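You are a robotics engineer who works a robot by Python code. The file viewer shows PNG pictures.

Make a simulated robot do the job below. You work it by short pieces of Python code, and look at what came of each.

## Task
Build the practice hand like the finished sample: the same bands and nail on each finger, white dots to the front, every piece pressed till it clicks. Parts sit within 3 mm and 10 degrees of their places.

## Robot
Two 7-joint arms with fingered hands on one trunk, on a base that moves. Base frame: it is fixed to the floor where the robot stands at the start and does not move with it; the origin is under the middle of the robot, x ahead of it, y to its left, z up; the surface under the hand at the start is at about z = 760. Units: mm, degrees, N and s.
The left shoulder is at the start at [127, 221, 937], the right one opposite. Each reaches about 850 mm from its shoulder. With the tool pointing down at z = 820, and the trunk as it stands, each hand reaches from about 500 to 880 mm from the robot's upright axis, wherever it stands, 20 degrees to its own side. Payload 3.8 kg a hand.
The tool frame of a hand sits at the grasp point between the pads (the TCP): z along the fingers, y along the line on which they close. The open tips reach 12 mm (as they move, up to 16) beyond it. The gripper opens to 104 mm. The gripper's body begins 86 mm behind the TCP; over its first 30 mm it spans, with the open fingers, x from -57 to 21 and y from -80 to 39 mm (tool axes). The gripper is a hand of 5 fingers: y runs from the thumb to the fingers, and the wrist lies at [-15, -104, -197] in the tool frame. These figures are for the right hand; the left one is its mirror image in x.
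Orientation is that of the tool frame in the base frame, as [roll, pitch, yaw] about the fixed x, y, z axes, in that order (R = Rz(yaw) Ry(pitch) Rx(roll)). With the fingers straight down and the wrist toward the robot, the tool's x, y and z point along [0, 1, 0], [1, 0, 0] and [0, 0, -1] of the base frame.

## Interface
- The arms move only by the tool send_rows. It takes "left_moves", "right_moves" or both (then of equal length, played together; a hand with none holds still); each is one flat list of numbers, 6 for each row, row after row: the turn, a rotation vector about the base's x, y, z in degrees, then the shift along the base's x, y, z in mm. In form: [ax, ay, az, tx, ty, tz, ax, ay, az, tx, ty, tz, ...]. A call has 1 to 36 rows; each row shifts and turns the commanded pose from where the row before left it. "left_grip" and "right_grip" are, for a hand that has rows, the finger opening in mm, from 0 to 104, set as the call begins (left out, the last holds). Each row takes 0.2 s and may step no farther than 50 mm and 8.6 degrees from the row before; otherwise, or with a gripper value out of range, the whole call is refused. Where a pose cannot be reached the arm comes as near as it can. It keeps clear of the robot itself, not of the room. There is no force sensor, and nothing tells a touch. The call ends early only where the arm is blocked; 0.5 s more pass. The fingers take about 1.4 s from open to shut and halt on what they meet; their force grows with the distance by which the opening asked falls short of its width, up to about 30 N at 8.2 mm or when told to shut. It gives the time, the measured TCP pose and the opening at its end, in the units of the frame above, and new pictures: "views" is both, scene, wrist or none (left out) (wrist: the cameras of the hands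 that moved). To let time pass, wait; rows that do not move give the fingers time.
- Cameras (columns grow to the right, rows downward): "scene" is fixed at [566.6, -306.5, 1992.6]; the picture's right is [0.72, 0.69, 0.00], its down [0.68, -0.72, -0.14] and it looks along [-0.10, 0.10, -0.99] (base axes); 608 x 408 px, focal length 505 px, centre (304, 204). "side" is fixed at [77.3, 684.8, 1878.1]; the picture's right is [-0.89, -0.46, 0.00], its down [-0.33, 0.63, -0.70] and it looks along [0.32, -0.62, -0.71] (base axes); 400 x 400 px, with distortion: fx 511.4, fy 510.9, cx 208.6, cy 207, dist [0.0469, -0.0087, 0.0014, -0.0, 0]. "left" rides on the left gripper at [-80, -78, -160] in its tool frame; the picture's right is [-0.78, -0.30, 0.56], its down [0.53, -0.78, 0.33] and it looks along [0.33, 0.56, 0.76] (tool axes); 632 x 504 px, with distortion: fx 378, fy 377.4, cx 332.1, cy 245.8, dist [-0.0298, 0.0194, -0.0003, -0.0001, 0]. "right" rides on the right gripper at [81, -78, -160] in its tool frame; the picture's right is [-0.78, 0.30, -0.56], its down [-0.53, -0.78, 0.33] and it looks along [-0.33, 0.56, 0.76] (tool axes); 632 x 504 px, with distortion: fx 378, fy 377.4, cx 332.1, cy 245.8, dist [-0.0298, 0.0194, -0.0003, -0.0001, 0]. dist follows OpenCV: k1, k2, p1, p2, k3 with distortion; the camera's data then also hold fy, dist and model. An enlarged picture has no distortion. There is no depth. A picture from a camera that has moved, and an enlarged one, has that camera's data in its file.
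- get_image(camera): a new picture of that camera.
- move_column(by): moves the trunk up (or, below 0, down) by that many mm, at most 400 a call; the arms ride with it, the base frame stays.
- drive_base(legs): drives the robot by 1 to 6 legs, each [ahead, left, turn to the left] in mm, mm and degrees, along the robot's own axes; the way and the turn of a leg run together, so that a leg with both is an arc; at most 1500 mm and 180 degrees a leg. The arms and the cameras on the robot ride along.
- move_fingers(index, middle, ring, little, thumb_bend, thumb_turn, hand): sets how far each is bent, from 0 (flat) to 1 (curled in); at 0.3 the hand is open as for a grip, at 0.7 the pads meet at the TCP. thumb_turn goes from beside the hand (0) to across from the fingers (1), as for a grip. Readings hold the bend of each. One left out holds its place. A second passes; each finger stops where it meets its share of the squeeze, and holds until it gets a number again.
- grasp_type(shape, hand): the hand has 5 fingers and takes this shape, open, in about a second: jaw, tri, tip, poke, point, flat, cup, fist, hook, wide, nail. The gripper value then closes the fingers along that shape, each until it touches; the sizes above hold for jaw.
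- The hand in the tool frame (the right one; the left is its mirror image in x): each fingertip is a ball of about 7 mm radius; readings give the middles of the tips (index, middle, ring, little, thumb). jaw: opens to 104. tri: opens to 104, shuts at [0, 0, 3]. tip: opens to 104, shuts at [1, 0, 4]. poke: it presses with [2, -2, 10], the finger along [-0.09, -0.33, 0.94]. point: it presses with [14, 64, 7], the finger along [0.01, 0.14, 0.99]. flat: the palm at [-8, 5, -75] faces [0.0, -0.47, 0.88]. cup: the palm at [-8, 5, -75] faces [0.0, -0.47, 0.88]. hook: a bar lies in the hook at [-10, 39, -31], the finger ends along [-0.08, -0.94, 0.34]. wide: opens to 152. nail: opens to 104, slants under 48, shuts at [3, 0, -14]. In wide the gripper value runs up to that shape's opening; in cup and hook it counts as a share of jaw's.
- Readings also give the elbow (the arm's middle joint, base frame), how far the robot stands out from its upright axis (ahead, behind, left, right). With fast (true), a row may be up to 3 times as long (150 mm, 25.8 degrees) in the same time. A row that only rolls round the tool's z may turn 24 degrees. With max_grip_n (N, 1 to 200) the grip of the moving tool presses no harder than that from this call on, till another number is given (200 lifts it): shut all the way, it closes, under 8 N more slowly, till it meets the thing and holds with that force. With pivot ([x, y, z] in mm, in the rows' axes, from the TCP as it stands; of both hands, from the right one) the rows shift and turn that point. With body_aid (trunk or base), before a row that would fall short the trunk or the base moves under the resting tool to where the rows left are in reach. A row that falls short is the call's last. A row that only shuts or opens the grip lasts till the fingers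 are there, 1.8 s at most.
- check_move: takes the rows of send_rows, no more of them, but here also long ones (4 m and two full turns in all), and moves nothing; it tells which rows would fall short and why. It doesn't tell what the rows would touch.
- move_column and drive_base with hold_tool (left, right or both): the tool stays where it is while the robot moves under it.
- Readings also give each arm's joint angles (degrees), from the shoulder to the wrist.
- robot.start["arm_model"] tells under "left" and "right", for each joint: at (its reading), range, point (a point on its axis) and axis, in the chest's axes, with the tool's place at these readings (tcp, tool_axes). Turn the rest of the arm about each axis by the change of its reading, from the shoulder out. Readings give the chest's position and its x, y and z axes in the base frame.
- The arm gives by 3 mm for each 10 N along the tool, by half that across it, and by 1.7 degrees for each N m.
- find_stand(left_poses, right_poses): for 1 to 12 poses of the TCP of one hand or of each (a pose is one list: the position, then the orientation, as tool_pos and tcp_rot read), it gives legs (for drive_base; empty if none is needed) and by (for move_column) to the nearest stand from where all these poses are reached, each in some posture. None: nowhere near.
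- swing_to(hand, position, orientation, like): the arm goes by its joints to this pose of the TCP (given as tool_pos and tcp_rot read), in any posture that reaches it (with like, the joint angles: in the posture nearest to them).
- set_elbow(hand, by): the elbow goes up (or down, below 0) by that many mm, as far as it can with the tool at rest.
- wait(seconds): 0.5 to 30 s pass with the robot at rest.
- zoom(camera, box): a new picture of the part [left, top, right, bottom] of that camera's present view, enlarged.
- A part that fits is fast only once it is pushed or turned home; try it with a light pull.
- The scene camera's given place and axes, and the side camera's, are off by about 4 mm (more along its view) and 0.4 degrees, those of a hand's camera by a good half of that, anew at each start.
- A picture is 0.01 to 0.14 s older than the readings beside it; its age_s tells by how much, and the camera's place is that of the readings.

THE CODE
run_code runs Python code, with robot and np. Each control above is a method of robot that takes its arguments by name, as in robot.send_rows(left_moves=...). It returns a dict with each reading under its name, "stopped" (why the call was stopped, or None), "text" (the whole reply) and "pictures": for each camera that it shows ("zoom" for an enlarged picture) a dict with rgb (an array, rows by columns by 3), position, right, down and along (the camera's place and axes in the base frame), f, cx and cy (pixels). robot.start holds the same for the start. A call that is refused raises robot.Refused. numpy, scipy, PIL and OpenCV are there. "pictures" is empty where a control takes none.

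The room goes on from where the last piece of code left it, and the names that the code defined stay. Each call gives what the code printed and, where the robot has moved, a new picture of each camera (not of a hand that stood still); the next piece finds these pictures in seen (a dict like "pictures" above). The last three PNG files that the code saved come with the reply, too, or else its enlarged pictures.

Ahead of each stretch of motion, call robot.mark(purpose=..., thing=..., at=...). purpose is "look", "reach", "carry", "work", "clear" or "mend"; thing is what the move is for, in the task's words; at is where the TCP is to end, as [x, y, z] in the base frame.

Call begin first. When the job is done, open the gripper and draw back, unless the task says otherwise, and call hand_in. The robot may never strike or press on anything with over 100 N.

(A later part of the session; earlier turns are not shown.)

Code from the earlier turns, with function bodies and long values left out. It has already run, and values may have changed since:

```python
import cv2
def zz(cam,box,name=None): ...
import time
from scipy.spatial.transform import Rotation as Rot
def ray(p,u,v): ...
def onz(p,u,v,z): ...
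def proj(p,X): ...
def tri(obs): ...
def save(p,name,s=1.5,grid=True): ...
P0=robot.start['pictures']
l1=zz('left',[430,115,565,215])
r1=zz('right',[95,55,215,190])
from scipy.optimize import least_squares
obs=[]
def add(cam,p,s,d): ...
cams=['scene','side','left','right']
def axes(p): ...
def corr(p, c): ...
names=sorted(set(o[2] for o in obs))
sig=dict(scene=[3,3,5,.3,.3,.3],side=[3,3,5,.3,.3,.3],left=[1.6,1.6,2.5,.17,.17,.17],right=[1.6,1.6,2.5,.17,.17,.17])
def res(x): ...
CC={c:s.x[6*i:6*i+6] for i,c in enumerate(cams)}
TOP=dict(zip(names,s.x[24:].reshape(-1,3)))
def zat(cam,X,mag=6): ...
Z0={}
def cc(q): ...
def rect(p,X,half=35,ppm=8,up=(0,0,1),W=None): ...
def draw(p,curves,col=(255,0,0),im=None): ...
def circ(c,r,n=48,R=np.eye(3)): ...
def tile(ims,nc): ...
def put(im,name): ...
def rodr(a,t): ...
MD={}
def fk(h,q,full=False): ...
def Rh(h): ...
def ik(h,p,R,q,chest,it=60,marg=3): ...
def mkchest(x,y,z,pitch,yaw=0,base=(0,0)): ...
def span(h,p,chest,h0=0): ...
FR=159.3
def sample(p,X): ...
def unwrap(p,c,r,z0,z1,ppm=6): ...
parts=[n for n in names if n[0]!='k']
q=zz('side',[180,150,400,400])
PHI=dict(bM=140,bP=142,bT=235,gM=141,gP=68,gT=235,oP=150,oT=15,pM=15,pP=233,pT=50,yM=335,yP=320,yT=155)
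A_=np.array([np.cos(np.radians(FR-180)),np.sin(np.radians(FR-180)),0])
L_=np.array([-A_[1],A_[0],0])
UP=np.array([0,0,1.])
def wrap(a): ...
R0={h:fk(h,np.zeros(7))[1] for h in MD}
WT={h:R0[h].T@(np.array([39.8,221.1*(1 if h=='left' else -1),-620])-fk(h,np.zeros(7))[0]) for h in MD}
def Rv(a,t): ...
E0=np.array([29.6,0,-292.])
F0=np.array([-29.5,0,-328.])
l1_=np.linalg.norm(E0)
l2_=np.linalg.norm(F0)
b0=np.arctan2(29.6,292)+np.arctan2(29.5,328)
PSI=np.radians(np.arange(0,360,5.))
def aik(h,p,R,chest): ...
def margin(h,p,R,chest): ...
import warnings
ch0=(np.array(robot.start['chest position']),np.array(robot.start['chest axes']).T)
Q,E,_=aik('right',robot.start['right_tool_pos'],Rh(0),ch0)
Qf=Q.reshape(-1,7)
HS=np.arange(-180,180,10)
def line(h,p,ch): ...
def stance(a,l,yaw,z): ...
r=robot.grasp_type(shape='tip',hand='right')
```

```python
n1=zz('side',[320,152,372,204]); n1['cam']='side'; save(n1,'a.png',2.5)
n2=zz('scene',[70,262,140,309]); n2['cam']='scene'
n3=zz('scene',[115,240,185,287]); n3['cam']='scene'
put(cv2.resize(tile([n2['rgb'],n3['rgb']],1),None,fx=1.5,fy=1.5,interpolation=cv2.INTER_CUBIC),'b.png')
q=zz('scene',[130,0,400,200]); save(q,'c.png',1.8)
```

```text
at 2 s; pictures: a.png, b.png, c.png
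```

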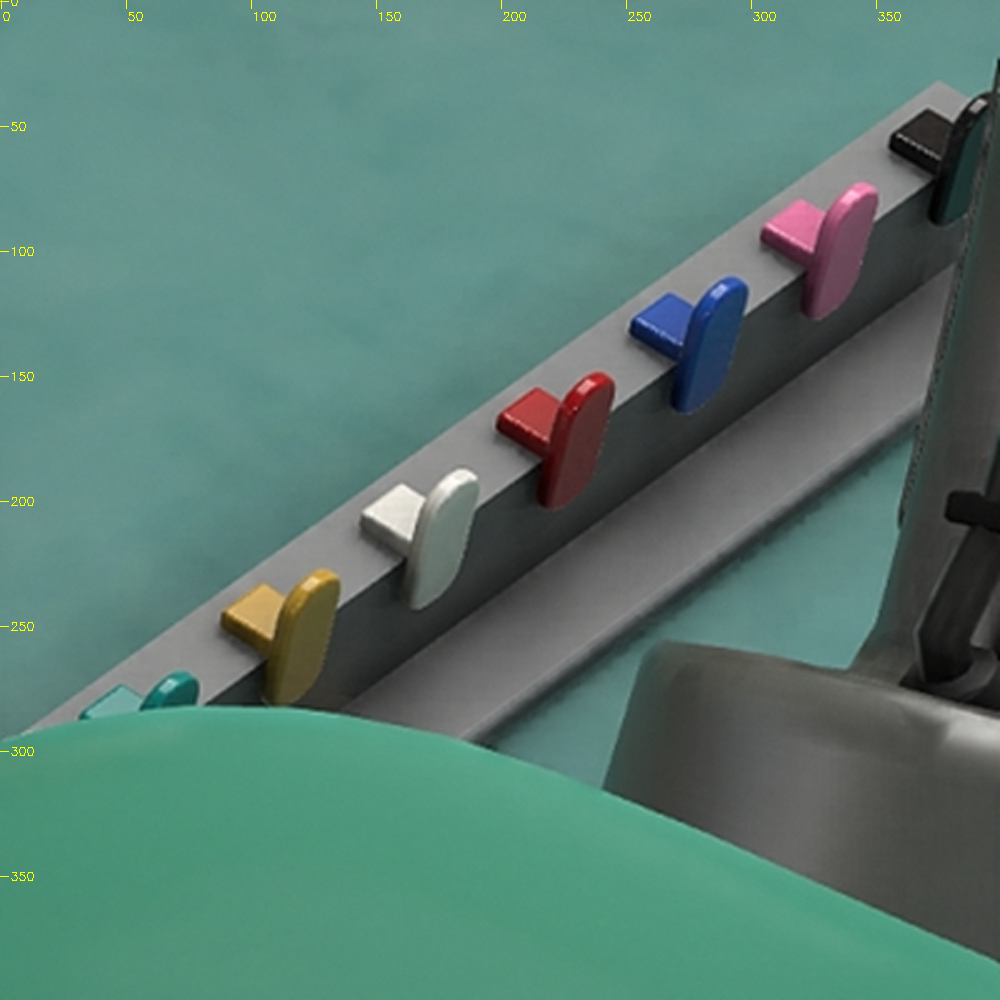

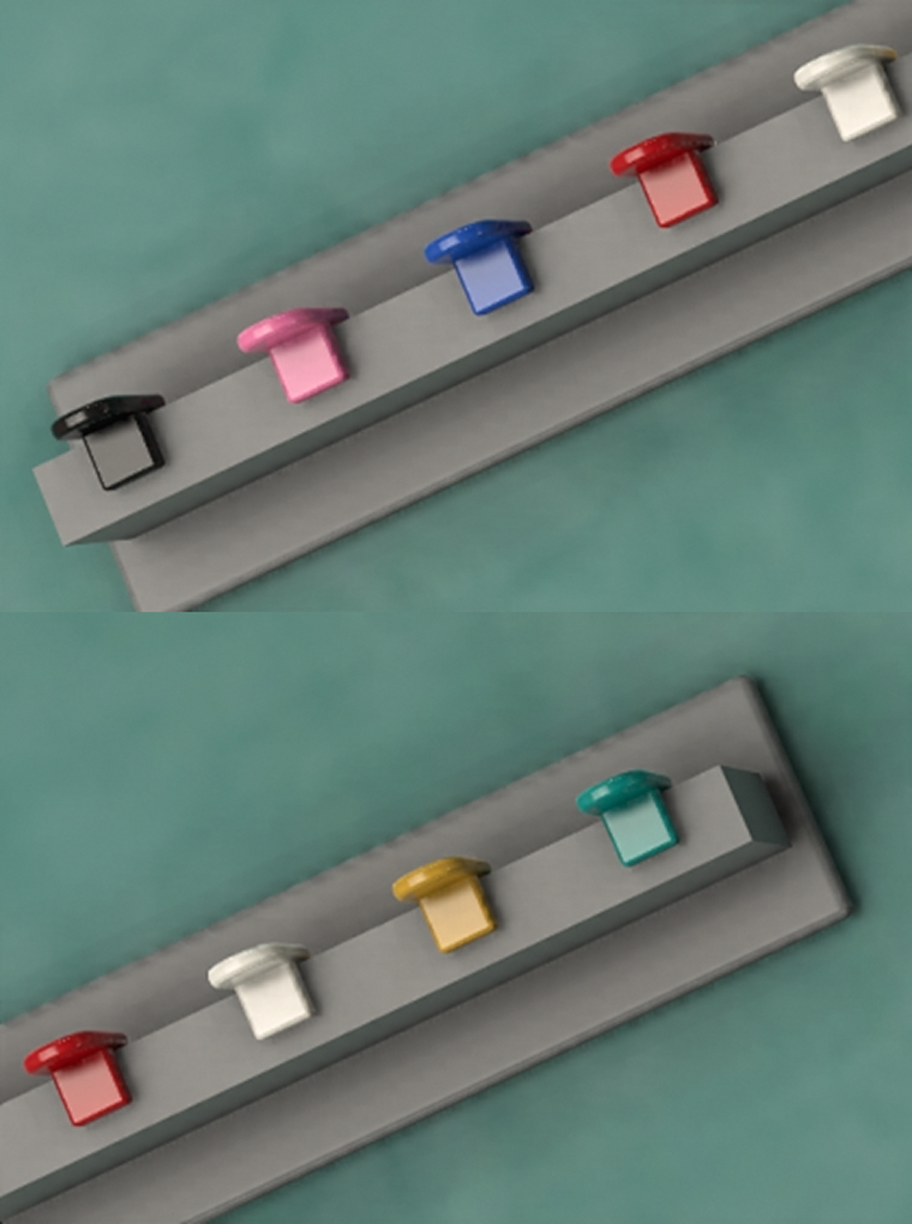

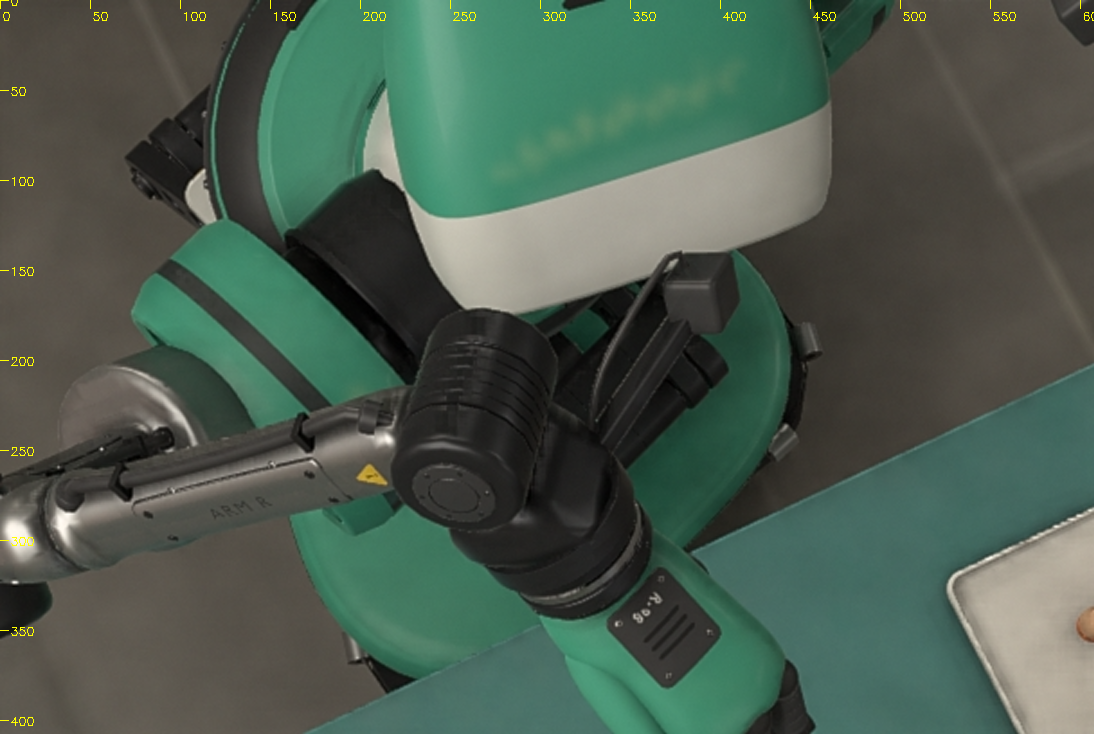

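```python
def px(p,s,u,v,dv=0): return (p,(u+.5)/s-.5,(v-dv+.5)/s-.5)
NB={}
for n,sc,sd in (('black',px(cc(n2),1.5,117,454),(925,132)),('pink',px(cc(n2),1.5,305,367),(797,221)),('blue',px(cc(n2),1.5,491,279),(667,315)),('red',px(cc(n2),1.5,675,192),(534,409)),('white',px(cc(n2),1.5,858,105),(399,506)),('gold',px(cc(n3),1.5,455,917,612),(260,605))):
    X,e=tri([sc,px(cc(n1),2.5,*sd)]); NB[n]=X; print(n,X,e,X@A_,X@L_)
NB['teal']=onz(*px(cc(n3),1.5,637,830,612),NB['gold'][2]); print(NB['teal'],NB['teal']@A_,NB['teal']@L_)
for st in [(80,-20,-25,1100),(80,-20,-25,1170),(80,-20,-25,1240),(110,30,-35,1200)]:
    ch=stance(*st); print(st); print('      '+'-180     -90      0        90')
    for n,z in (('yP',790),('oT',778),('yM',780),('pM',780),('bT',778),('k0',880),('k2',950),('k4',980),('k2',1010)):
        print(n,'  ',line('left',[*TOP[n][:2],z],ch),'  ',line('right',[*TOP[n][:2],z],ch))
    for n in('teal','black'): print(n,' '*38,line('right',NB[n],ch))
```

```text
black [ 210.24 -703.33  795.92] [0.76, 0.76] 445.2720538343835 -583.6085940569055
pink [ 223.31 -669.51  796.44] [0.51, 0.51] 445.55037929927227 -547.3520803308552
blue [ 236.02 -635.8   796.38] [0.42, 0.42] 445.5278155518229 -511.32901013033586
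red [ 248.81 -602.22  796.65] [0.4, 0.4] 445.6199637536137 -475.3990737171552
white [ 261.45 -568.71  796.7 ] [0.37, 0.37] 445.59532844837616 -439.5848032238285
gold [ 274.22 -535.14  796.77] [0.39, 0.39] 445.6745058790864 -403.6622985372108
[ 286.46 -501.68  796.77] 445.3008592345127 -368.04046730199343
(80, -20, -25, 1100)
      -180     -90      0        90
yP    #################++..........++#####    ....................................
oT    ##############+++..........+++######    ....................................
yM    #################++++++++++#########    ....................................
pM    ........###########################+    ....................................
bT    #+..+###############################    ....................................
k0    ###########+++++++##################    +++++++++++#########################
k2    ########################++++++++####    ++........+#######################++
k4    #####################++..........++#    .......++#########################++
k2    #######################+++.....+++##    ..........+######################++.
teal                                        ###############++###################
black                                        ####################################
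(80, -20, -25, 1170)
      -180     -90      0        90
yP    ###################+++++++++########    ....................................
oT    #################+++++++++##########    ....................................
yM    ####################################    ....................................
pM    ..........#######################+..    ....................................
bT    ........#########################+..    ....................................
k0    ####################################    #+++++++############################
k2    #######################+#+#++#######    ##++++++############################
k4    ######################+++++++++++###    +++++++++###########################
k2    #######################++++++++++###    ++++++++++++#######################+
teal                                        ####################################
black                                        ###########################+.......+
(80, -20, -25, 1240)
      -180     -90      0        90
yP    ####################################    ....................................
oT    ####################################    ....................................
yM    ####################################    ....................................
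pM    ............###################.....    ....................................
bT    ..........+####################.....    ....................................
k0    ####################################    ++++++++###########################+
k2    ####################################    ####################################
k4    ############################++++####    ####################################
k2    ####################################    ##++################################
teal                                        ####################################
black                                        ..+#####################+...........
(110, 30, -35, 1200)
      -180     -90      0        90
yP    ##################+++.....++++######    ....................................
oT    ################++++....++++########    ....................................
yM    ###################++++++###########    ....................................
pM    #+...+##############################    ....................................
bT    ####################################    ....................................
k0    #############++#####################    +++++++++##########################+
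k2    ####################################    +++++###############################
k4    ###########################+########    #+++################################
k2    ########################++++++######    +++++++++##########################+
teal                                        ####################################
black                                        ...+###################.............
at 2 s; pictures: none, as the robot has not moved
```

```python
from scipy.ndimage import map_coordinates
CH=dict(skin=(0.105,0.081),white=(0.0,0.012),o=(0.25,0.2),y=(0.076,0.33),b=(-0.1,-0.28),p=(0.16,-0.29),g=(-0.3,0.26),hole=(0.16,0.13))
CS=dict(skin=0.045,white=0.04,o=0.12,y=0.15,b=0.17,p=0.17,g=0.2,hole=0.25)
def chrom(c): s=c.sum(-1)+8; return np.stack([(c[...,0]-c[...,1])/s,(c[...,1]-c[...,2])/s],-1)
G=dict(zb0=1.0,zb1=7.0,db=0.4,rd=1.9,dd=0.25,zd=4.0,rp=4.5,fp=2.7,hp=8.0,cp=1.0,rh=2.7)
ZT=762.5
DIM={}
for n in parts:
    r0=dict(o=11.5,b=10.5,y=10.7,p=10.1,g=9.3)[n[0]]-dict(P=0,M=.7,T=1.3)[n[1]]
    DIM[n]=dict(r0=r0,r1=r0-0.7,L=TOP[n][2]-ZT-(0 if n[1]=='T' else 8))
def rad(n,z,D=None):
    D=D or DIM[n]; return D['r0']+(D['r1']-D['r0'])*z/D['L']
def ctrl(n,v,D,G,use):
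    """control points in the part's frame (x = dot side). v: unit vector to the camera. -> X, N(outward 3D), inside, outside, tag"""
    az=np.arctan2(v[1],v[0]); el=np.arcsin(v[2]); o=[]; b=n[0]; L=D['L']; rb=D['r0']+G['db']
    def e(t): return np.array([np.cos(t),np.sin(t),0.])
    def perp(T,N):
        m=np.cross(T,v); m/=np.linalg.norm(m)+1e-9; return m if m@N>0 else -m
    if n[0]!='k':
      zmax=L-3 if n[1]!='T' else 0.5*L
      for s in(-1,1):
        t=az+s*np.pi/2
        for f in np.linspace(0,1,10 if n[1]!='T' else 4):
            z=10+f*(zmax-10); o.append((e(t)*rad(n,z,D)+UP*z,e(t),'skin',None,'limb',not(n[1]=='T' and np.cos(t)>0.5)))
        for z in(2.5,4,5.5): o.append((e(t)*rb+UP*z,e(t),b,None,'blimb',np.cos(t)<0.93))
      for d in np.radians(np.arange(-70,71,7.)):
        t=az+d; T=e(t+np.pi/2); dot=np.cos(t)>0.965
        o.append((e(t)*(rb-G['db']*0.8)+UP*G['zb1'],perp(T,UP),b,'skin','btop',not dot))
        o.append((e(t)*rb+UP*G['zb0'],perp(T,-UP),b,None,'bbot',not dot))
      for t in np.radians(np.arange(0,360,20.)):
        N=np.array([0,np.cos(t),np.sin(t)]); T=np.array([0,-np.sin(t),np.cos(t)])
        o.append((np.array([rb+G['dd'],0,G['zd']])+G['rd']*N,perp(T,N),'white',b,'dot',v[0]>0.3))
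    if n[1]=='T':
        for t in np.radians(np.arange(0,360,20.)): o.append((e(t)*G['rh']+UP*L,perp(e(t+np.pi/2),e(t)),'hole','skin','hole',v[2]>0.2))
    else:
        tf=np.arccos(G['fp']/G['rp']); w=G['rp']*np.sin(tf)
        ring=[(e(t)*G['rp'],e(t)) for t in np.linspace(tf,2*np.pi-tf,18)[1:-1]]+[(np.array([G['fp'],f*w,0]),e(0)) for f in np.linspace(-.8,.8,7)]
        for X,N in ring:
            T=np.cross(UP,N); c=N@e(az)
            o.append((X+UP*L,perp(T,N),'white','skin','pbase',c>0.3))
            top=np.tan(el)*(-c)<1 if False else np.tan(el)<-c
            o.append(((X-N*G['cp']+UP*(L+G['hp'])) if top else X+UP*(L+G['hp']-G['cp']),perp(T,N),'white',None,'ptop',c<-0.3))
        for s in(-1,1):
            t=az+s*np.pi/2; X=e(t)*G['rp'] if np.cos(t)<G['fp']/G['rp'] else np.array([G['fp'],np.sign(np.sin(t))*w,0])
            for z in(1.5,3,4.5,6): o.append((X+UP*(L+z),e(t),'white',None,'plimb',True))
    X=np.array([a[0] for a in o]);N=np.array([a[1] for a in o])
    return X,N,[a[2] for a in o],[a[3] for a in o],np.array([a[4] for a in o]),np.array([a[5] and (use is None or a[4] in use) for a in o])
def findedges(p,X,N,ins,outs,ok,rng):
    uv=proj(p,X); d=proj(p,X+0.2*N)-uv; sc=np.linalg.norm(d,axis=1)/0.2; d/=np.linalg.norm(d,axis=1)[:,None]
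    ppm=p['f']/np.linalg.norm(X.mean(0)-p['position']); st=0.4; w=int(max(2.6,0.35*ppm)/st); K=int(rng*ppm/st)+w+2
    s=np.arange(-K,K+1)*st; im=p['rgb'].astype(np.float32); H,W=im.shape[:2]; tt=np.c_[-d[:,1],d[:,0]]; pr=0
    for off in(-1,0,1):
        P=(uv[:,None]+s[None,:,None]*d[:,None]+off*tt[:,None]).astype(np.float32); pr=pr+cv2.remap(im,P[...,0],P[...,1],cv2.INTER_LINEAR)/3
    ok=ok&(uv[:,0]>8)&(uv[:,0]<W-8)&(uv[:,1]>8)&(uv[:,1]<H-8)
    cs=np.concatenate([np.zeros((len(X),1,3)),np.cumsum(pr,1)],1); j=np.arange(w+1,2*K-w); g=1
    I=(cs[:,j-g]-cs[:,j-w-1])/(w+1-g); O=(cs[:,j+w+2]-cs[:,j+g+1])/(w+1-g); cI,cO=chrom(I),chrom(O)
    M=np.zeros((len(X),2)); Wt=np.zeros(len(X))
    for i in np.where(ok)[0]:
        def pm(c,k): return np.exp(-0.5*((c-CH[k])**2).sum(-1)/CS[k]**2)
        if ins[i]=='hole': sc_=np.clip((O[i].sum(-1)-I[i].sum(-1))/O[i].sum(-1),0,1)*pm(cO[i],'skin')*0.3
        else:
            sc_=np.linalg.norm(cI[i]-cO[i],axis=-1)*pm(cI[i],ins[i])
            if outs[i]: sc_=sc_*pm(cO[i],outs[i])
            else: sc_=sc_*(1-0.9*pm(cO[i],ins[i]))
        sc_=sc_*np.exp(-0.5*(s[j]/(rng*ppm))**2); k=sc_.argmax()
        if sc_[k]<0.02 or k in(0,len(j)-1): continue
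        a,b=I[i,k],O[i,k]; seg=pr[i,j[k]-w:j[k]+w+1]; f=np.clip((seg-b)@(a-b)/((a-b)@(a-b)),0,1)
        M[i]=uv[i]+d[i]*(s[j[k]-w]-st/2+f.sum()*st); Wt[i]=min(1,sc_[k]/0.05)
    return M,d,Wt,ppm
def occl(p,X,caps):
    o=np.array(p['position']); vis=np.ones(len(X),bool); D=X-o; Ld=np.linalg.norm(D,axis=1); D=D/Ld[:,None]
    for c,r in caps:
        t=np.clip(D@(c-o),0,Ld+r*0.3); vis&=np.linalg.norm(o+t[:,None]*D-c,axis=1)>r
    return vis
def Rz(a): return Rot.from_euler('z',a,degrees=True).as_matrix()
def meas(n,p,c,R,rng,use=None,caps=(),D=None):
    v=R.T@(np.array(p['position'])-c-R@UP*8); v/=np.linalg.norm(v)
    X,N,i_,o_,tag,ok=ctrl(n,v,D or DIM[n],G,use); Xw=X@R.T+c
    if len(caps): ok&=occl(p,Xw,caps)
    M,d,W,ppm=findedges(p,Xw,N@R.T,i_,o_,ok,rng); return dict(n=n,p=p,v=v,X=X,M=M,d=d,W=W,ppm=ppm,tag=tag,ok=ok)
def eres(m,c,R,X=None,p=None):
    k=m['W']>0; X=m['X'] if X is None else X
    if not k.any(): return np.zeros(0)
    return ((np.atleast_2d(proj(p or m['p'],X[k]@R.T+c))-m['M'][k])*m['d'][k]).sum(1)*m['W'][k]/np.hypot(0.5,0.06*m['ppm'])
def show(m,c,R,half=None,ppm=9):
    n=m['n']; L=DIM[n]['L']; v=rect(m['p'],c+R@UP*(L/2+3),half or 26,ppm,W=18); im=v['rgb'].copy()
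    for X,ok,W,M in zip(m['X']@R.T+c,m['ok'],m['W'],m['M']):
        if ok: cv2.circle(im,tuple(np.round(proj(v,X)*16).astype(int)),20,(255,0,0) if W>0 else (0,0,0),-1,cv2.LINE_AA,4)
    cv2.putText(im,n,(3,14),0,0.5,(255,255,0),1); return im
POSE={n:np.array([*TOP[n][:2],ZT,PHI[n]]) for n in parts}
def tcaps(n,others=None):
    o=[]
    for k in (others if others is not None else parts):
        if k!=n:
            for z in np.arange(6,DIM[k]['L']-4,4): o.append((POSE[k][:3]+UP*z,DIM[k]['r0']+1))
            o.append((POSE[k][:3]+UP*(DIM[k]['L']+(3 if k[1]!='T' else -5)),7))
    return o
def fitone(n,pics,rngs=(1.5,1,.6)):
    for rng in rngs:
        x=POSE[n]; ms=[meas(n,p,x[:3],Rz(x[3]),rng,caps=tcaps(n)) for p in pics]
        def f(y):
            D=dict(r0=y[4],r1=y[5],L=y[6])
            return np.r_[np.concatenate([eres(m,y[:3],Rz(y[3]),ctrl(n,m['v'],D,G,None)[0]) for m in ms]),(y[3]-x[3])/20,(y[4]-y[5]-.7)/1]
        s=least_squares(f,np.r_[x,DIM[n]['r0'],DIM[n]['r1'],DIM[n]['L']],loss='cauchy',diff_step=1e-5,max_nfev=8); y=s.x; POSE[n]=y[:4]; DIM[n]=dict(r0=y[4],r1=y[5],L=y[6])
    return ms,np.median(np.abs(s.fun))
t=time.time(); MS={}
for n in parts:
    MS[n],e=fitone(n,[cc(Z0[n,c]) for c in cams if (n,c) in Z0]); print(n,POSE[n],np.array(list(DIM[n].values())),round(e,2))
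print(time.time()-t)
put(tile([show(m,POSE[n][:3],Rz(POSE[n][3])) for n in('pP','yT','gM') for m in MS[n]],4),'a.png')
```

```text
bM [767.59 -43.3  764.15 143.19] [ 9.51  8.85 22.78] 0.72
bP [669.56  -9.71 764.07 144.66] [10.23  9.42 37.57] 0.74
bT [795.41   0.13 764.19 236.07] [ 8.89  9.31 22.34] 0.64
gM [706.68 -35.85 764.21 143.76] [ 8.78  8.12 18.57] 0.76
gP [694.44 106.61 763.76  68.24] [ 9.38  8.64 31.31] 0.62
gT [592.34 105.75 764.46 244.41] [ 8.32  8.57 21.33] 0.58
oP [664.89 128.86 764.05 150.87] [11.04 10.24 33.86] 0.78
oT [574.52  68.31 764.18  18.5 ] [10.57 10.73 26.43] 0.63
pM [815.27  80.13 763.06  23.36] [ 9.1   8.86 26.27] 0.79
pP [762.15  13.59 764.24 230.24] [10.    9.25 39.87] 0.68
pT [632.61  33.47 763.99  54.47] [ 8.89  9.27 23.21] 0.65
yM [631.12  76.78 764.   333.27] [ 9.84  9.08 26.88] 0.88
yP [564.36 156.29 764.21 315.25] [10.4   9.63 42.9 ] 0.65
yT [801.96  47.65 764.1  155.02] [ 9.19  9.73 24.24] 0.73
30.23833441734314
at 2 s; pictures: a.png
```

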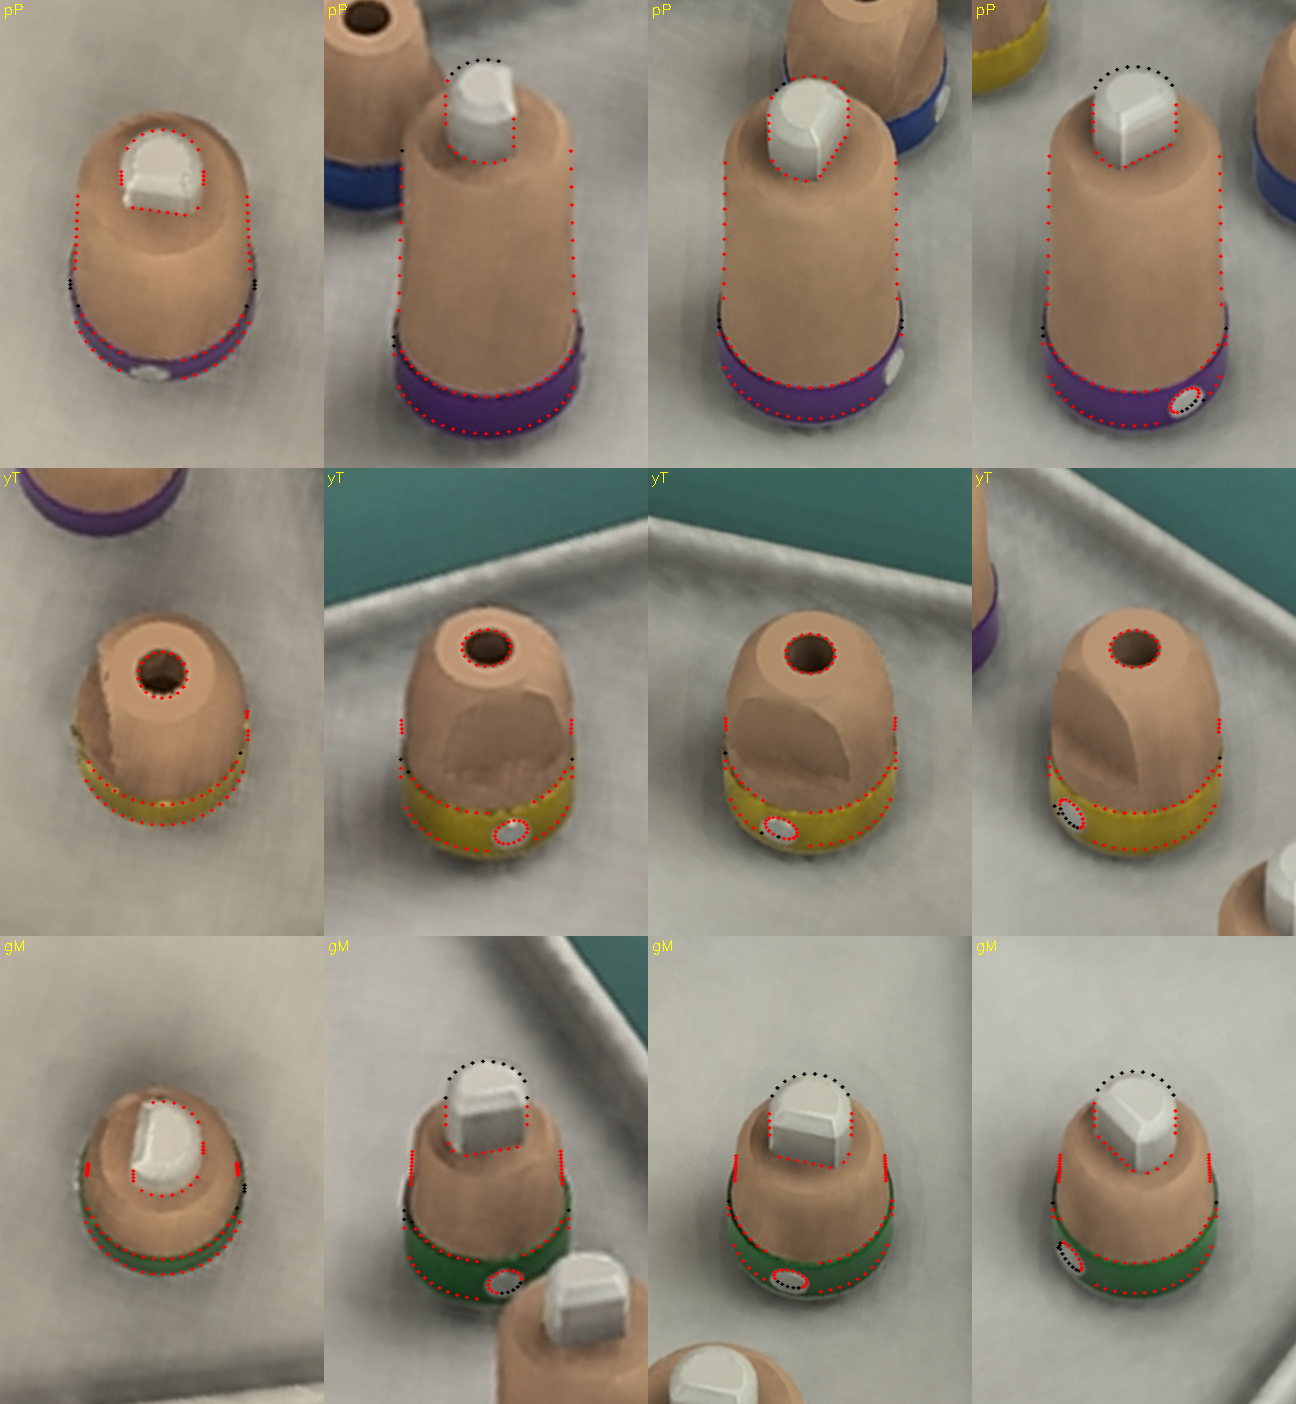

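```python
GK=['zb1','db','rd','dd','zd','rp','fp','hp','rh']; DK=['r0','r1','L']
def lin(m):
    n=m['n']; D=DIM[n]; m['JG']=np.array([(ctrl(n,m['v'],D,{**G,k:G[k]+.01},None)[0]-m['X'])/.01 for k in GK])
    m['JD']=np.array([(ctrl(n,m['v'],{**D,k:D[k]+.01},G,None)[0]-m['X'])/.01 for k in DK]); return m
def gn(f,x,it=3,eps=1e-3,nrob=None):
    x=np.array(x,float)
    for _ in range(it):
        r=f(x); J=np.array([(f(x+eps*e)-r)/eps for e in np.eye(len(x))]).T; dx=np.zeros(len(x))
        for _ in range(8):
            w=1/(1+(r+J@dx)**2/1.5)
            if nrob: w[-nrob:]=1
            H=J.T@(J*w[:,None]); dx=-np.linalg.solve(H+1e-6*np.eye(len(x)),J.T@(w*r))
        x+=dx
    return x,f(x),np.sqrt(np.diag(np.linalg.inv(H+1e-6*np.eye(len(x)))))
for it in range(2):
    ML=[(c,Z0[n,c],lin(meas(n,cc(Z0[n,c]),POSE[n][:3],Rz(POSE[n][3]),0.9,caps=tcaps(n)))) for n in parts for c in cams if (n,c) in Z0]
    def f(x):
        dG=x[:9]; Y=x[9:9+14*7].reshape(14,7); dC=x[107:].reshape(4,6); r=[]
        for c,q,m in ML:
            y=Y[parts.index(m['n'])]; P=POSE[m['n']]+y[:4]
            r.append(eres(m,P[:3],Rz(P[3]),m['X']+np.tensordot(dG,m['JG'],1)+np.tensordot(y[4:],m['JD'],1),corr(q,CC[c]+dC[cams.index(c)])))
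        pr=[dG/2,Y[:,3]/20,Y[:,5]/1]+[(CC[c]+dC[i])/sig[c] for i,c in enumerate(cams)]
        pr+=[(proj(corr(p,CC[c]+dC[cams.index(c)]),TOP[k])-[u,v])/2 for c,p,k,u,v in obs if k[0]=='k']
        return np.concatenate(r+pr)
    x,r,sd=gn(f,np.zeros(131),1,nrob=61)
    for k,d in zip(GK,x[:9]): G[k]+=d
    for n,y in zip(parts,x[9:107].reshape(14,7)):
        POSE[n]=POSE[n]+y[:4]
        for k,d in zip(DK,y[4:]): DIM[n][k]+=d
    for c,d in zip(cams,x[107:].reshape(4,6)): CC[c]=CC[c]+d
    print(np.median(np.abs(r)),{k:round(float(v),2) for k,v in G.items()})
for n,s_ in zip(parts,sd[9:107].reshape(14,7)): print(n,POSE[n],np.array(list(DIM[n].values())),s_[3].round(1))
q=zz('side',[190,60,300,170]); q['cam']='side'
for nm,uv in dict(MCP=(228,345),PIP=(190,453),DIP=(170,498),tip=(160,522),tb=(415,370),tM=(450,480),tI=(478,575),tt=(497,620),mP=(238,450),mD=(318,478)).items():
    o,d=ray(*px(cc(q),2,*uv)); X=o+d*((-191.9+(-9 if nm[0]=='m' else 2))-o[1])/d[1]; print(nm,Rh(0).T@(X-[460.7,-191.9,1146.7]))
```

```text
0.26218712094030033 {'zb0': 1.0, 'zb1': 7.97, 'db': 0.47, 'rd': 2.19, 'dd': 0.09, 'zd': 4.4, 'rp': 4.46, 'fp': 2.79, 'hp': 7.27, 'cp': 1.0, 'rh': 2.66}
0.2618262365595013 {'zb0': 1.0, 'zb1': 8.08, 'db': 0.43, 'rd': 2.23, 'dd': 0.12, 'zd': 4.49, 'rp': 4.46, 'fp': 2.8, 'hp': 7.23, 'cp': 1.0, 'rh': 2.66}
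bM [766.93 -42.92 763.75 142.22] [ 9.54  8.82 23.74] 0.3
bP [668.95  -9.37 763.84 143.07] [10.2   9.43 38.76] 0.3
bT [794.74   0.46 763.72 235.92] [ 8.93  9.32 23.24] 0.5
gM [705.96 -35.46 763.86 143.48] [ 8.75  8.12 19.68] 0.3
gP [693.7  106.84 763.93  67.23] [ 9.34  8.63 31.96] 0.6
gT [591.81 105.96 764.34 247.31] [ 8.25  8.79 22.  ] 2.8
oP [664.28 129.15 764.06 149.83] [10.94 10.25 34.99] 0.3
oT [573.89  68.6  764.34  18.69] [10.45 10.86 27.46] 0.5
pM [814.54  80.44 763.86  24.31] [ 9.3   8.64 26.03] 0.9
pP [761.51  13.91 763.75 230.3 ] [ 9.95  9.23 41.08] 0.3
pT [631.94  33.8  764.07  55.81] [ 8.85  9.27 24.07] 0.9
yM [630.47  77.08 764.17 332.69] [ 9.79  9.07 27.76] 0.6
yP [563.88 156.41 764.12 315.21] [10.35  9.67 43.85] 0.9
yT [801.18  47.97 763.78 153.99] [ 9.15  9.67 25.19] 0.3
MCP [  2.    38.15 -69.71]
PIP [  2.    50.85 -24.76]
DIP [ 2.   57.89 -4.68]
tip [ 2.   61.49  6.18]
tb [  2.   -24.72 -80.46]
tM [  2.   -38.6  -44.44]
tI [  2.   -50.28 -11.95]
tt [  2.   -57.86   3.12]
mP [ -9.    39.16 -22.75]
mD [ -9.    10.73 -21.36]
at 2 s; pictures: 143_zoom.png
```

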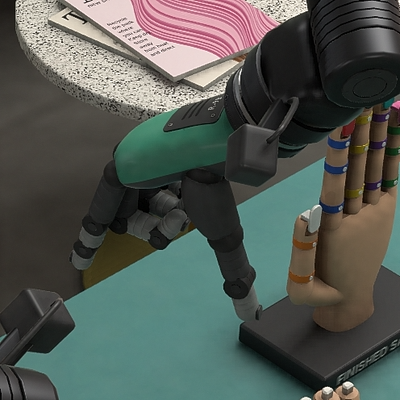

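```python
ZT=764.0
def chain(pts):
    o=[]
    for a,b in zip(pts[:-1],pts[1:]):
        a=np.array(a,float);b=np.array(b,float); k=int(np.linalg.norm(a[:3]-b[:3])/4)+1
        o+=[a+(b-a)*i/k for i in range(k)]
    return o+[np.array(pts[-1],float)]
def handS(op,shape='tri',side='left'):
    y=op/2+7; S_=[]
    for x in ((-7.7,9.2) if shape=='tri' else (0,)):
        S_+=chain([(x,y,5,7.3),(x,y+5,-10,9),(x,y+11,-28,10),(x-2*(x<=0),38,-65,10)])
    if shape!='tri': S_+=chain([(10,38,-65,10),(10,34,-23,10),(9,8,-25,9.5),(9,-4,-46,7.5)])
    S_+=chain([(0,-y,4,7.5),(0,-y-4,-14,10.5),(0,-y-8,-46,12),(-3,-27,-80,16)])
    S_+=chain([(28,38,-65,10),(27,34,-25,10),(26,8,-27,9.5),(25.6,-6.4,-55,7.5)])+chain([(46,34,-72,10),(42,30,-32,10),(39,6,-36,9.5),(36,-8,-61,7.5)])
    for x in(-8,10,28,44): S_+=chain([(x,28,-75,15),(x,-40,-112,16)])
    S_=np.array(S_)
    if side=='right': S_[:,0]*=-1
    return S_
def dcyl(P,c,r,z1,z0=-1e3):
    dr=np.hypot(P[:,0]-c[0],P[:,1]-c[1])-r; dz=np.maximum(P[:,2]-z1,z0-P[:,2])
    return np.hypot(np.maximum(dr,0),np.maximum(dz,0))+np.minimum(np.maximum(dr,dz),0)-P[:,3]
def dpart(P,n,c):
    D=DIM[n]
    if n[1]=='T': return min(dcyl(P,c,D['r0']+.3,c[2]+D['L']-7).min(),dcyl(P,c,7,c[2]+D['L']).min())
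    return min(dcyl(P,c,D['r0']+.2,c[2]+D['L']).min(),dcyl(P,c,4.5,c[2]+D['L']+7.3).min())
FI=dict(o=0,b=1,y=2,p=3,g=4); KN={i:TOP['k%d'%i]-UP*7.3 for i in range(5)}
def goal(n):
    z=0
    for k in 'PMT':
        if n[0]+k==n: return KN[FI[n[0]]]+UP*z
        if n[0]+k in DIM: z+=DIM[n[0]+k]['L']
def gh(n): return dict(P=DIM[n]['L']-10,M=max(DIM[n]['L']-9,12),T=11.)[n[1]]
def place_hand(S_,c,hrel,g,yoff=1.0):
    R=Rh(hrel+FR-180); p=np.array(c[:3])+UP*(g+5)-R@[0.4,yoff,0]
    return np.c_[S_[:,:3]@R.T+p,S_[:,3]],p,R
# tray rim
tc=[tri([px(cc({**l1,'cam':'left'}),2,*a),px(cc({**r1,'cam':'right'}),2,*b)]) for a,b in (((17,460),(437,57)),((1180,57),(1040,785)))]
print([(x.round(1),(x@A_).round(1),(x@L_).round(1),e) for x,e in tc])
sc=cc({**P0['scene'],'cam':'scene'})
for uv in((374,158),(444,125),(505,239),(432,275)): X=onz(sc,*uv,772); print(X@A_,X@L_)
```

```text
[(array([836.7,  92.4, 777.4]), np.float64(750.1), np.float64(382.2), [1.21, 1.21]), (array([773.9, -87. , 770.4]), np.float64(754.7), np.float64(192.2), [0.08, 0.08])]
442.8533663263299 191.98052096169923
443.35909129155624 387.6020157472823
758.9594777840007 385.6568001810427
758.9209981982593 187.04787491156185
at 2 s; pictures: none, as the robot has not moved
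```

```python
import itertools,functools
def drim(P):
    a=P[:,:3]@A_; l=P[:,:3]@L_; d=np.min([np.abs(a-444.5),np.abs(a-757.5),np.abs(l-190.5),np.abs(l-385.5)],0)-2
    return (np.hypot(np.maximum(d,0),np.maximum(P[:,2]-773,0))-P[:,3]).min()
def dpalm(P):
    d=[min(dcyl(P,KN[i],11.5,KN[i][2]).min(),dcyl(P,KN[i],4.5,KN[i][2]+7.3).min()) for i in range(5)]
    for f in np.linspace(0,1,6): d.append(dcyl(P,KN[1]*f+KN[4]*(1-f),15,900).min())
    return min(d)
HP=np.arange(-180,180,5)
def tables():
    global CPK,CPL,CFX
    CPK={};CPL={};CFX={}
    for n in parts:
        dl=wrap(FR-POSE[n][3]); So=handS(2*DIM[n]['r0']+8)
        CPK[n]=np.full((len(HP),14),99.);CPL[n]=CPK[n].copy();CFX[n]=np.zeros(len(HP))
        for i,hp in enumerate(HP):
            P,_,_=place_hand(So,POSE[n],hp-dl,gh(n)); P2,_,_=place_hand(So,goal(n),hp,gh(n)); CFX[n][i]=min(drim(P),dpalm(P2) if n[0]=='o' or n[1]=='P' else 99)
            for j,k in enumerate(parts):
                if k==n: continue
                if np.linalg.norm(POSE[k][:2]-POSE[n][:2])<110: CPK[n][i,j]=dpart(P,k,POSE[k])
                if k[0]!=n[0]:
                    CPL[n][i,j]=dpart(P2,k,goal(k))
                    if k=='oT': CPL[n][i,j]=min(CPL[n][i,j],dcyl(P2,goal(k),9,goal(k)[2]+27.5+13).min())
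tables()
def reachtab(ch):
    RT={}
    for n in parts:
        dl=wrap(FR-POSE[n][3]); RT[n]=np.array([min(margin('left',POSE[n][:3]+UP*(gh(n)+5),Rh(hp-dl+FR-180),ch).max(),margin('left',goal(n)+UP*(gh(n)+25),Rh(hp+FR-180),ch).max()) for hp in HP])
    return RT
def plan(RT,done=(),hpen=1.0):
    @functools.lru_cache(None)
    def best(dn):
        if len(dn)==14: return 0,()
        out=(1e9,())
        for f in 'obypg':
            nx=[f+k for k in 'PMT' if f+k in DIM and f+k not in dn]
            if not nx or (f=='b' and 'oT' not in dn): continue
            n=nx[0]; m=np.array([k in dn for k in parts]); dl=wrap(FR-POSE[n][3])
            c1=CPK[n][:,~m].min(1); c2=CPL[n][:,m].min(1) if m.any() else 99+0*c1; c=np.minimum(np.minimum(c1,c2),CFX[n])
            cost=np.maximum(6-c,0)**2+np.maximum(15-RT[n],0)**2/4+hpen*(np.abs(wrap(HP+30))/60)**2+hpen*(np.abs(wrap(HP-dl+10))/120)**2
            i=cost.argmin(); r=best(dn|{n})
            if cost[i]+r[0]<out[0]: out=(cost[i]+r[0],((n,int(HP[i]),int(wrap(HP[i]-dl)),round(c1[i],1),round(c2[i],1),round(CFX[n][i],1),round(RT[n][i])),)+r[1])
        return out
    return best(frozenset(done))
for st in [(90,0,-28,1200),(90,0,-28,1250)]:
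    c,pl=plan(reachtab(stance(*st))); print(st,round(c,1))
    for p_ in pl: print('  ',*p_)
```

```text
(90, 0, -28, 1200) 80.8
   gP -10 -102 17.8 99.0 13.8 27
   oP -5 -14 39.8 76.4 7.0 16
   oT 0 -140 11.3 82.4 8.6 17
   bP -20 -36 9.6 19.6 15.2 16
   gM 10 -5 9.0 30.7 6.9 16
   pP -10 60 11.3 6.1 22.0 28
   bM -70 -87 12.7 15.0 6.9 16
   yP -175 -19 23.7 6.7 18.8 16
   gT 0 88 27.7 11.5 38.9 16
   yM -35 138 9.2 6.4 61.6 18
   pM -165 60 1.6 4.2 0.6 36
   yT -90 -95 6.3 6.0 8.8 15
   bT 25 101 99.0 6.7 0.6 23
   pT -30 -133 99.0 5.5 27.9 23
(90, 0, -28, 1250) 85.4
   gP -10 -102 17.8 99.0 13.8 26
   oP -5 -14 39.8 76.4 7.0 22
   oT 0 -140 11.3 82.4 8.6 22
   bP -25 -41 9.7 18.1 14.1 19
   gM 10 -5 9.0 30.7 6.9 21
   pP -10 60 11.3 6.1 22.0 31
   bM -70 -87 12.7 15.0 6.9 19
   yP -175 -19 23.7 6.7 18.8 23
   yM -35 138 9.2 6.4 61.6 20
   gT -45 43 57.4 7.2 36.4 17
   pM -165 60 1.6 4.2 0.6 35
   yT 90 84 8.8 5.7 6.0 12
   bT 25 101 99.0 6.7 0.6 22
   pT -30 -133 99.0 5.5 27.9 26
at 2 s; pictures: none, as the robot has not moved
```

```python
robot.mark(purpose='reach',thing='finger pieces (raise the trunk to reach them from above)',at=[490,165,1157])
r=robot.move_column(by=270,hold_tool='both'); print(r['text'])
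```

```text
clock: 6.5
left_tool_pos: [489.7, 165.2, 1156.6]
left_tcp_rot: [-179.9, 0.0, 90.0]
left_opening: 101.9
left_shape: tri
left_bend: [0.31, 0.3, 0.95, 0.96, 0.3, 0.97]
left_fingertips: [[-7.7, 58.3, 3.0], [9.2, 58.6, 4.0], [25.6, -6.4, -55.6], [36.0, -7.8, -61.4], [0.7, -60.0, 2.8]]
left_joint angles: [112.5, 56.5, -93.4, 116.4, 73.2, -78.4, 61.8]
left_elbow: [201.3, 448.3, 1304.8]
right_tool_pos: [459.8, -191.3, 1145.9]
right_tcp_rot: [180.0, 0.1, 90.1]
right_opening: 103.8
right_shape: tip
right_bend: [0.3, 0.93, 0.95, 0.96, 0.3, 0.97]
right_fingertips: [[-0.2, 57.7, 1.6], [-9.0, -3.6, -47.3], [-24.2, -6.9, -55.1], [-36.1, -8.3, -62.5], [0.3, -59.5, 2.2]]
right_joint angles: [-16.7, 135.6, 28.5, 123.8, 91.5, -47.5, 65.7]
right_elbow: [122.8, -417.0, 1446.2]
trunk travel left (down, up): [-320.0, 136.0]
robot x, y, heading: [1.7, -1.3, 0.3]
stands out: [566.0, 316.0, 515.0, 494.0]
chest position: [-15.2, -1.1, 1248.2]
chest axes: [[0.9987, 0.0, -0.051], [0.0, 1.0, 0.0], [0.051, 0.0, 0.9987]]
at 6 s; pictures: scene, side
```

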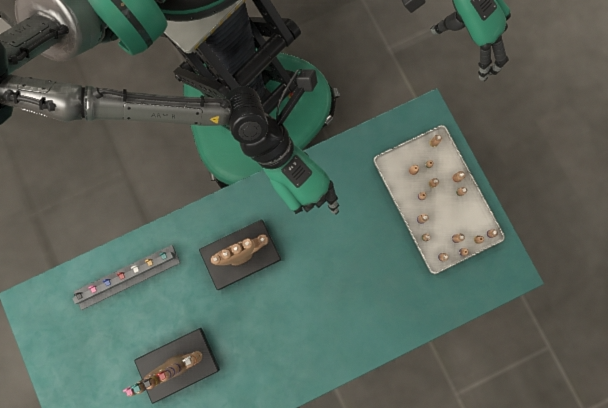

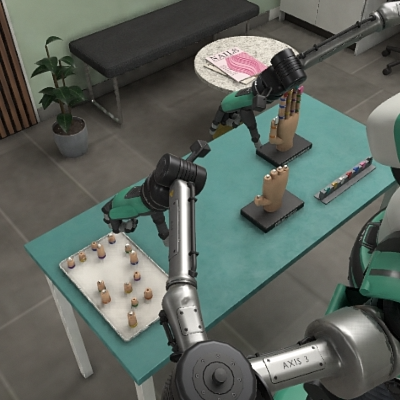

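```python
qa=zz('scene',[150,0,370,200]); qa['cam']='scene'
qb=zz('side',[220,180,400,400]); qb['cam']='side'
for q,fn,s_ in((qa,'a.png',2),(qb,'b.png',2.5)):
    p=cc(q); im=p['rgb'].copy()
    for z,col in((760,(255,0,0)),(300,(255,255,0))):
        im=draw(p,[circ([0,0,z],100),circ([0,0,z],200),circ([0,0,z],300),np.array([[0,0,z],[300,0,z]])],col,im)
    save({'rgb':im},fn,s_)
qc=zz('side',[0,230,220,400]); save(qc,'c.png',2)
```

```text
at 6 s; pictures: a.png, b.png, c.png
```

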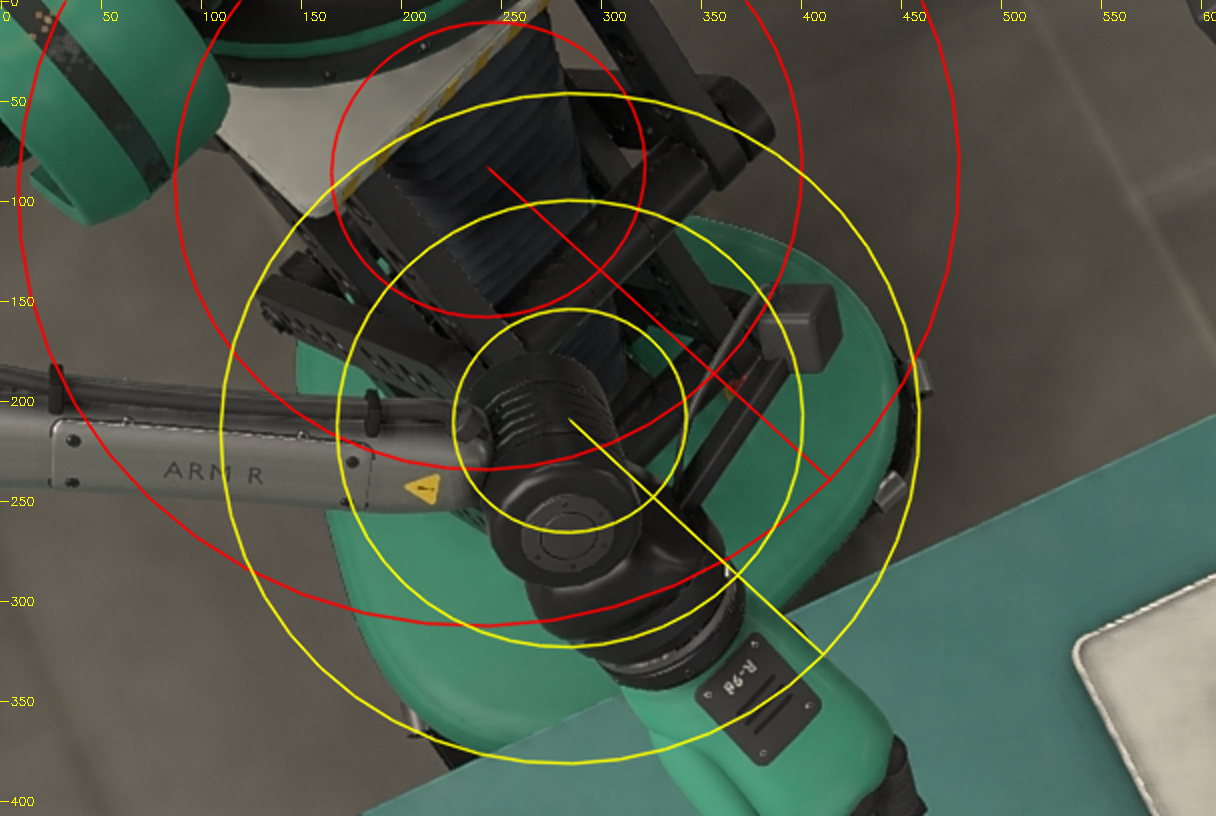

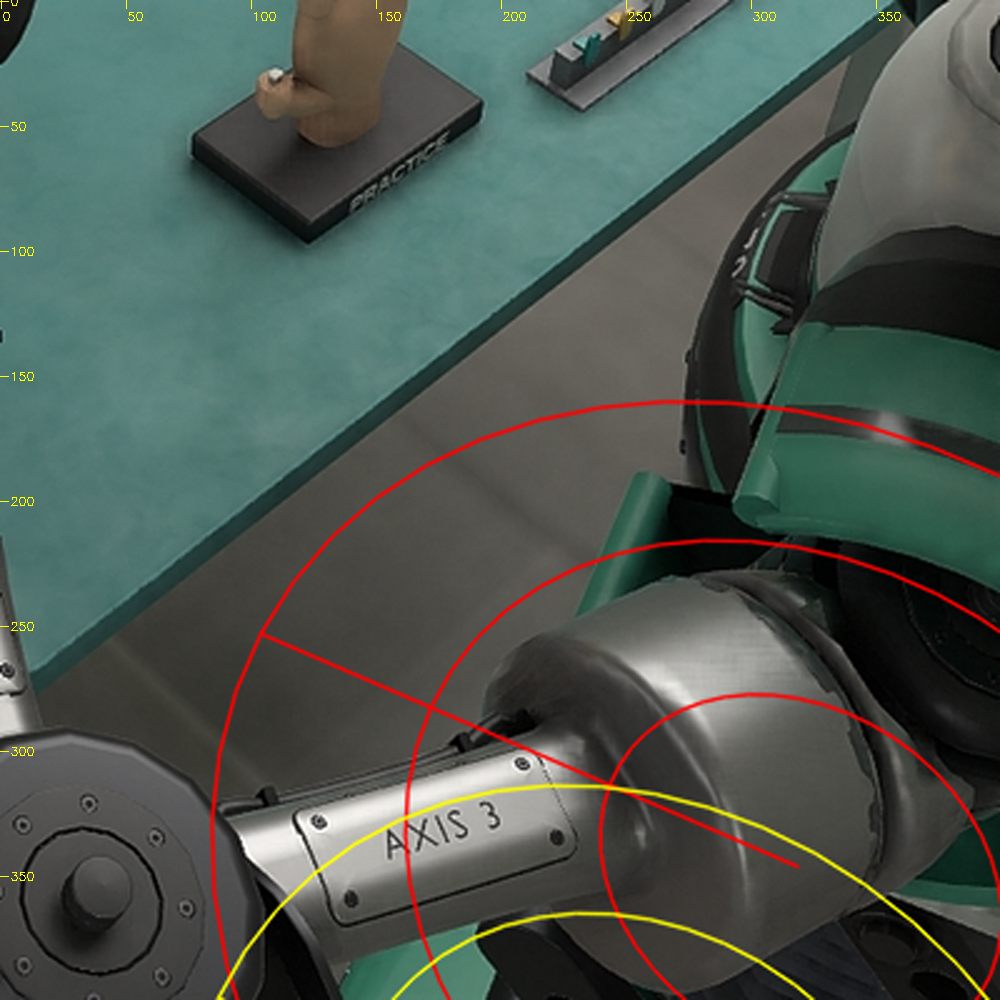

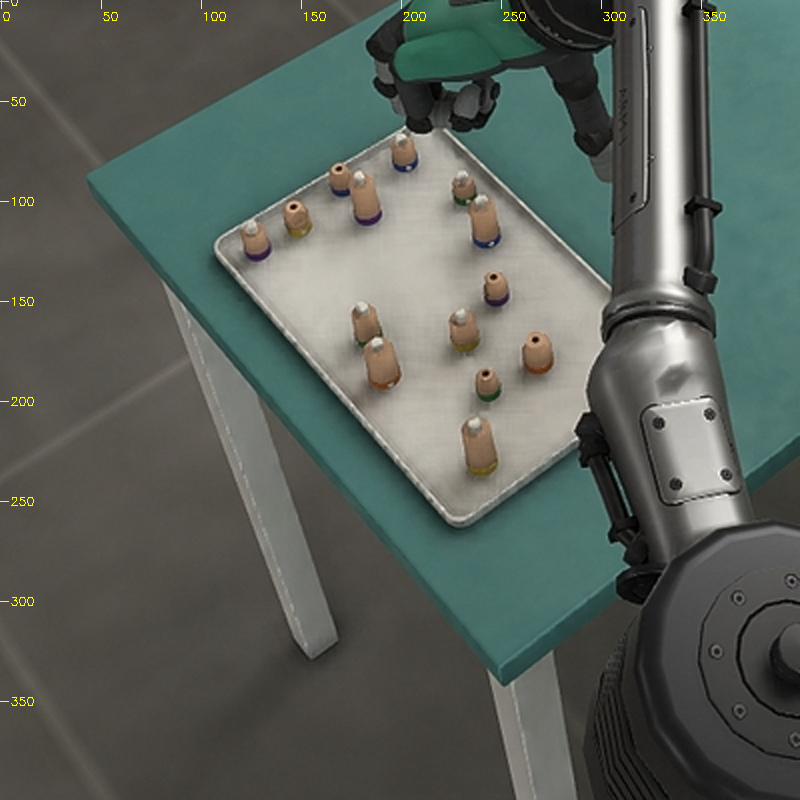

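```python
def st2(a,l,yaw): b=a*A_+l*L_; return mkchest(-15.2,0,1248,2.9,yaw+FR-180,b[:2])
NAIL=dict(o='white',b='red',y='black',p='teal',g='pink')
for st in [(130,-40,-20),(130,0,-20),(130,-30,-30),(130,10,-30),(130,50,-30),(130,10,-40),(130,60,-40)]:
    ch=st2(*st); c,pl=plan(reachtab(ch))
    print(st,round(c,1),[p_[-1] for p_ in pl],'nails',[round(margin('right',NB[n]+UP*12,Rh(FR-180),ch).max()) for n in NAIL.values()],[round(margin('right',goal(f+'T')+UP*40,Rh(FR-180),ch).max()) for f in NAIL])
```

```text
(130, -40, -20) 84.3 [24, 23, 23, 20, 23, 27, 17, 24, 22, 20, 23, 13, 18, 27] nails [35, 39, 58, 28, 51] [26, 20, 19, 18, 19]
(130, 0, -20) 91.7 [24, 31, 27, 27, 20, 24, 24, 21, 28, 19, 24, 14, 19, 29] nails [40, 45, 55, 31, 59] [24, 18, 18, 18, 19]
(130, -30, -30) 83.5 [29, 18, 18, 15, 21, 27, 15, 25, 16, 17, 39, 14, 24, 21] nails [44, 49, 52, 36, 60] [31, 27, 26, 26, 27]
(130, 10, -30) 80.2 [23, 25, 25, 22, 23, 28, 21, 19, 24, 15, 32, 15, 19, 29] nails [49, 55, 41, 40, 51] [31, 26, 26, 27, 28]
(130, 50, -30) 80.3 [24, 27, 28, 30, 22, 24, 28, 14, 28, 15, 24, 21, 19, 32] nails [56, 59, 27, 45, 40] [30, 27, 27, 28, 30]
(130, 10, -40) 79.9 [29, 18, 18, 15, 24, 28, 18, 24, 21, 21, 19, 23, 15, 21] nails [59, 56, 26, 48, 39] [24, 32, 34, 35, 37]
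(130, 60, -40) 74.5 [26, 25, 25, 24, 22, 31, 21, 14, 12, 30, 14, 30, 21, 32] nails [53, 45, -99, 55, 20] [35, 35, 36, 38, 40]
at 6 s; pictures: none, as the robot has not moved
```

```python
robot.mark(purpose='reach',thing='stand between tray, practice hand and nail rack',at=[561,-314,1157])
r=robot.drive_base(legs=[[130.8,21.9,-51]]); print(r['text'])
ST=r
```

```text
clock: 11.1
left_tool_pos: [567.9, -287.1, 1156.8]
left_tcp_rot: [-179.9, 0.0, 41.9]
left_opening: 101.9
left_shape: tri
left_bend: [0.31, 0.3, 0.95, 0.96, 0.3, 0.97]
left_fingertips: [[-7.7, 58.3, 3.0], [9.2, 58.6, 4.0], [25.6, -6.4, -55.6], [36.0, -7.8, -61.4], [0.7, -60.0, 2.8]]
left_joint angles: [112.5, 56.5, -93.3, 116.3, 73.3, -78.5, 61.8]
left_elbow: [583.1, 117.9, 1310.6]
right_tool_pos: [283.4, -503.1, 1146.8]
right_tcp_rot: [180.0, 0.1, 42.0]
right_opening: 103.8
right_shape: tip
right_bend: [0.3, 0.93, 0.95, 0.96, 0.3, 0.97]
right_fingertips: [[-0.2, 57.7, 1.6], [-9.0, -3.6, -47.3], [-24.2, -6.9, -55.1], [-36.1, -8.3, -62.5], [0.3, -59.5, 2.2]]
right_joint angles: [-16.6, 135.5, 28.6, 123.8, 91.7, -47.6, 65.7]
right_elbow: [-110.1, -401.7, 1441.7]
trunk travel left (down, up): [-320.0, 137.0]
robot x, y, heading: [116.1, -32.4, -48.2]
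stands out: [566.0, 359.0, 514.0, 494.0]
chest position: [107.2, -22.1, 1247.9]
chest axes: [[0.6672, -0.7431, -0.0515], [0.744, 0.6681, 0.0001], [0.0343, -0.0384, 0.9987]]
stopped in leg 1: the robot was blocked; the commanded pose is now the measured one
at 11 s; pictures: scene, right, left, side
```

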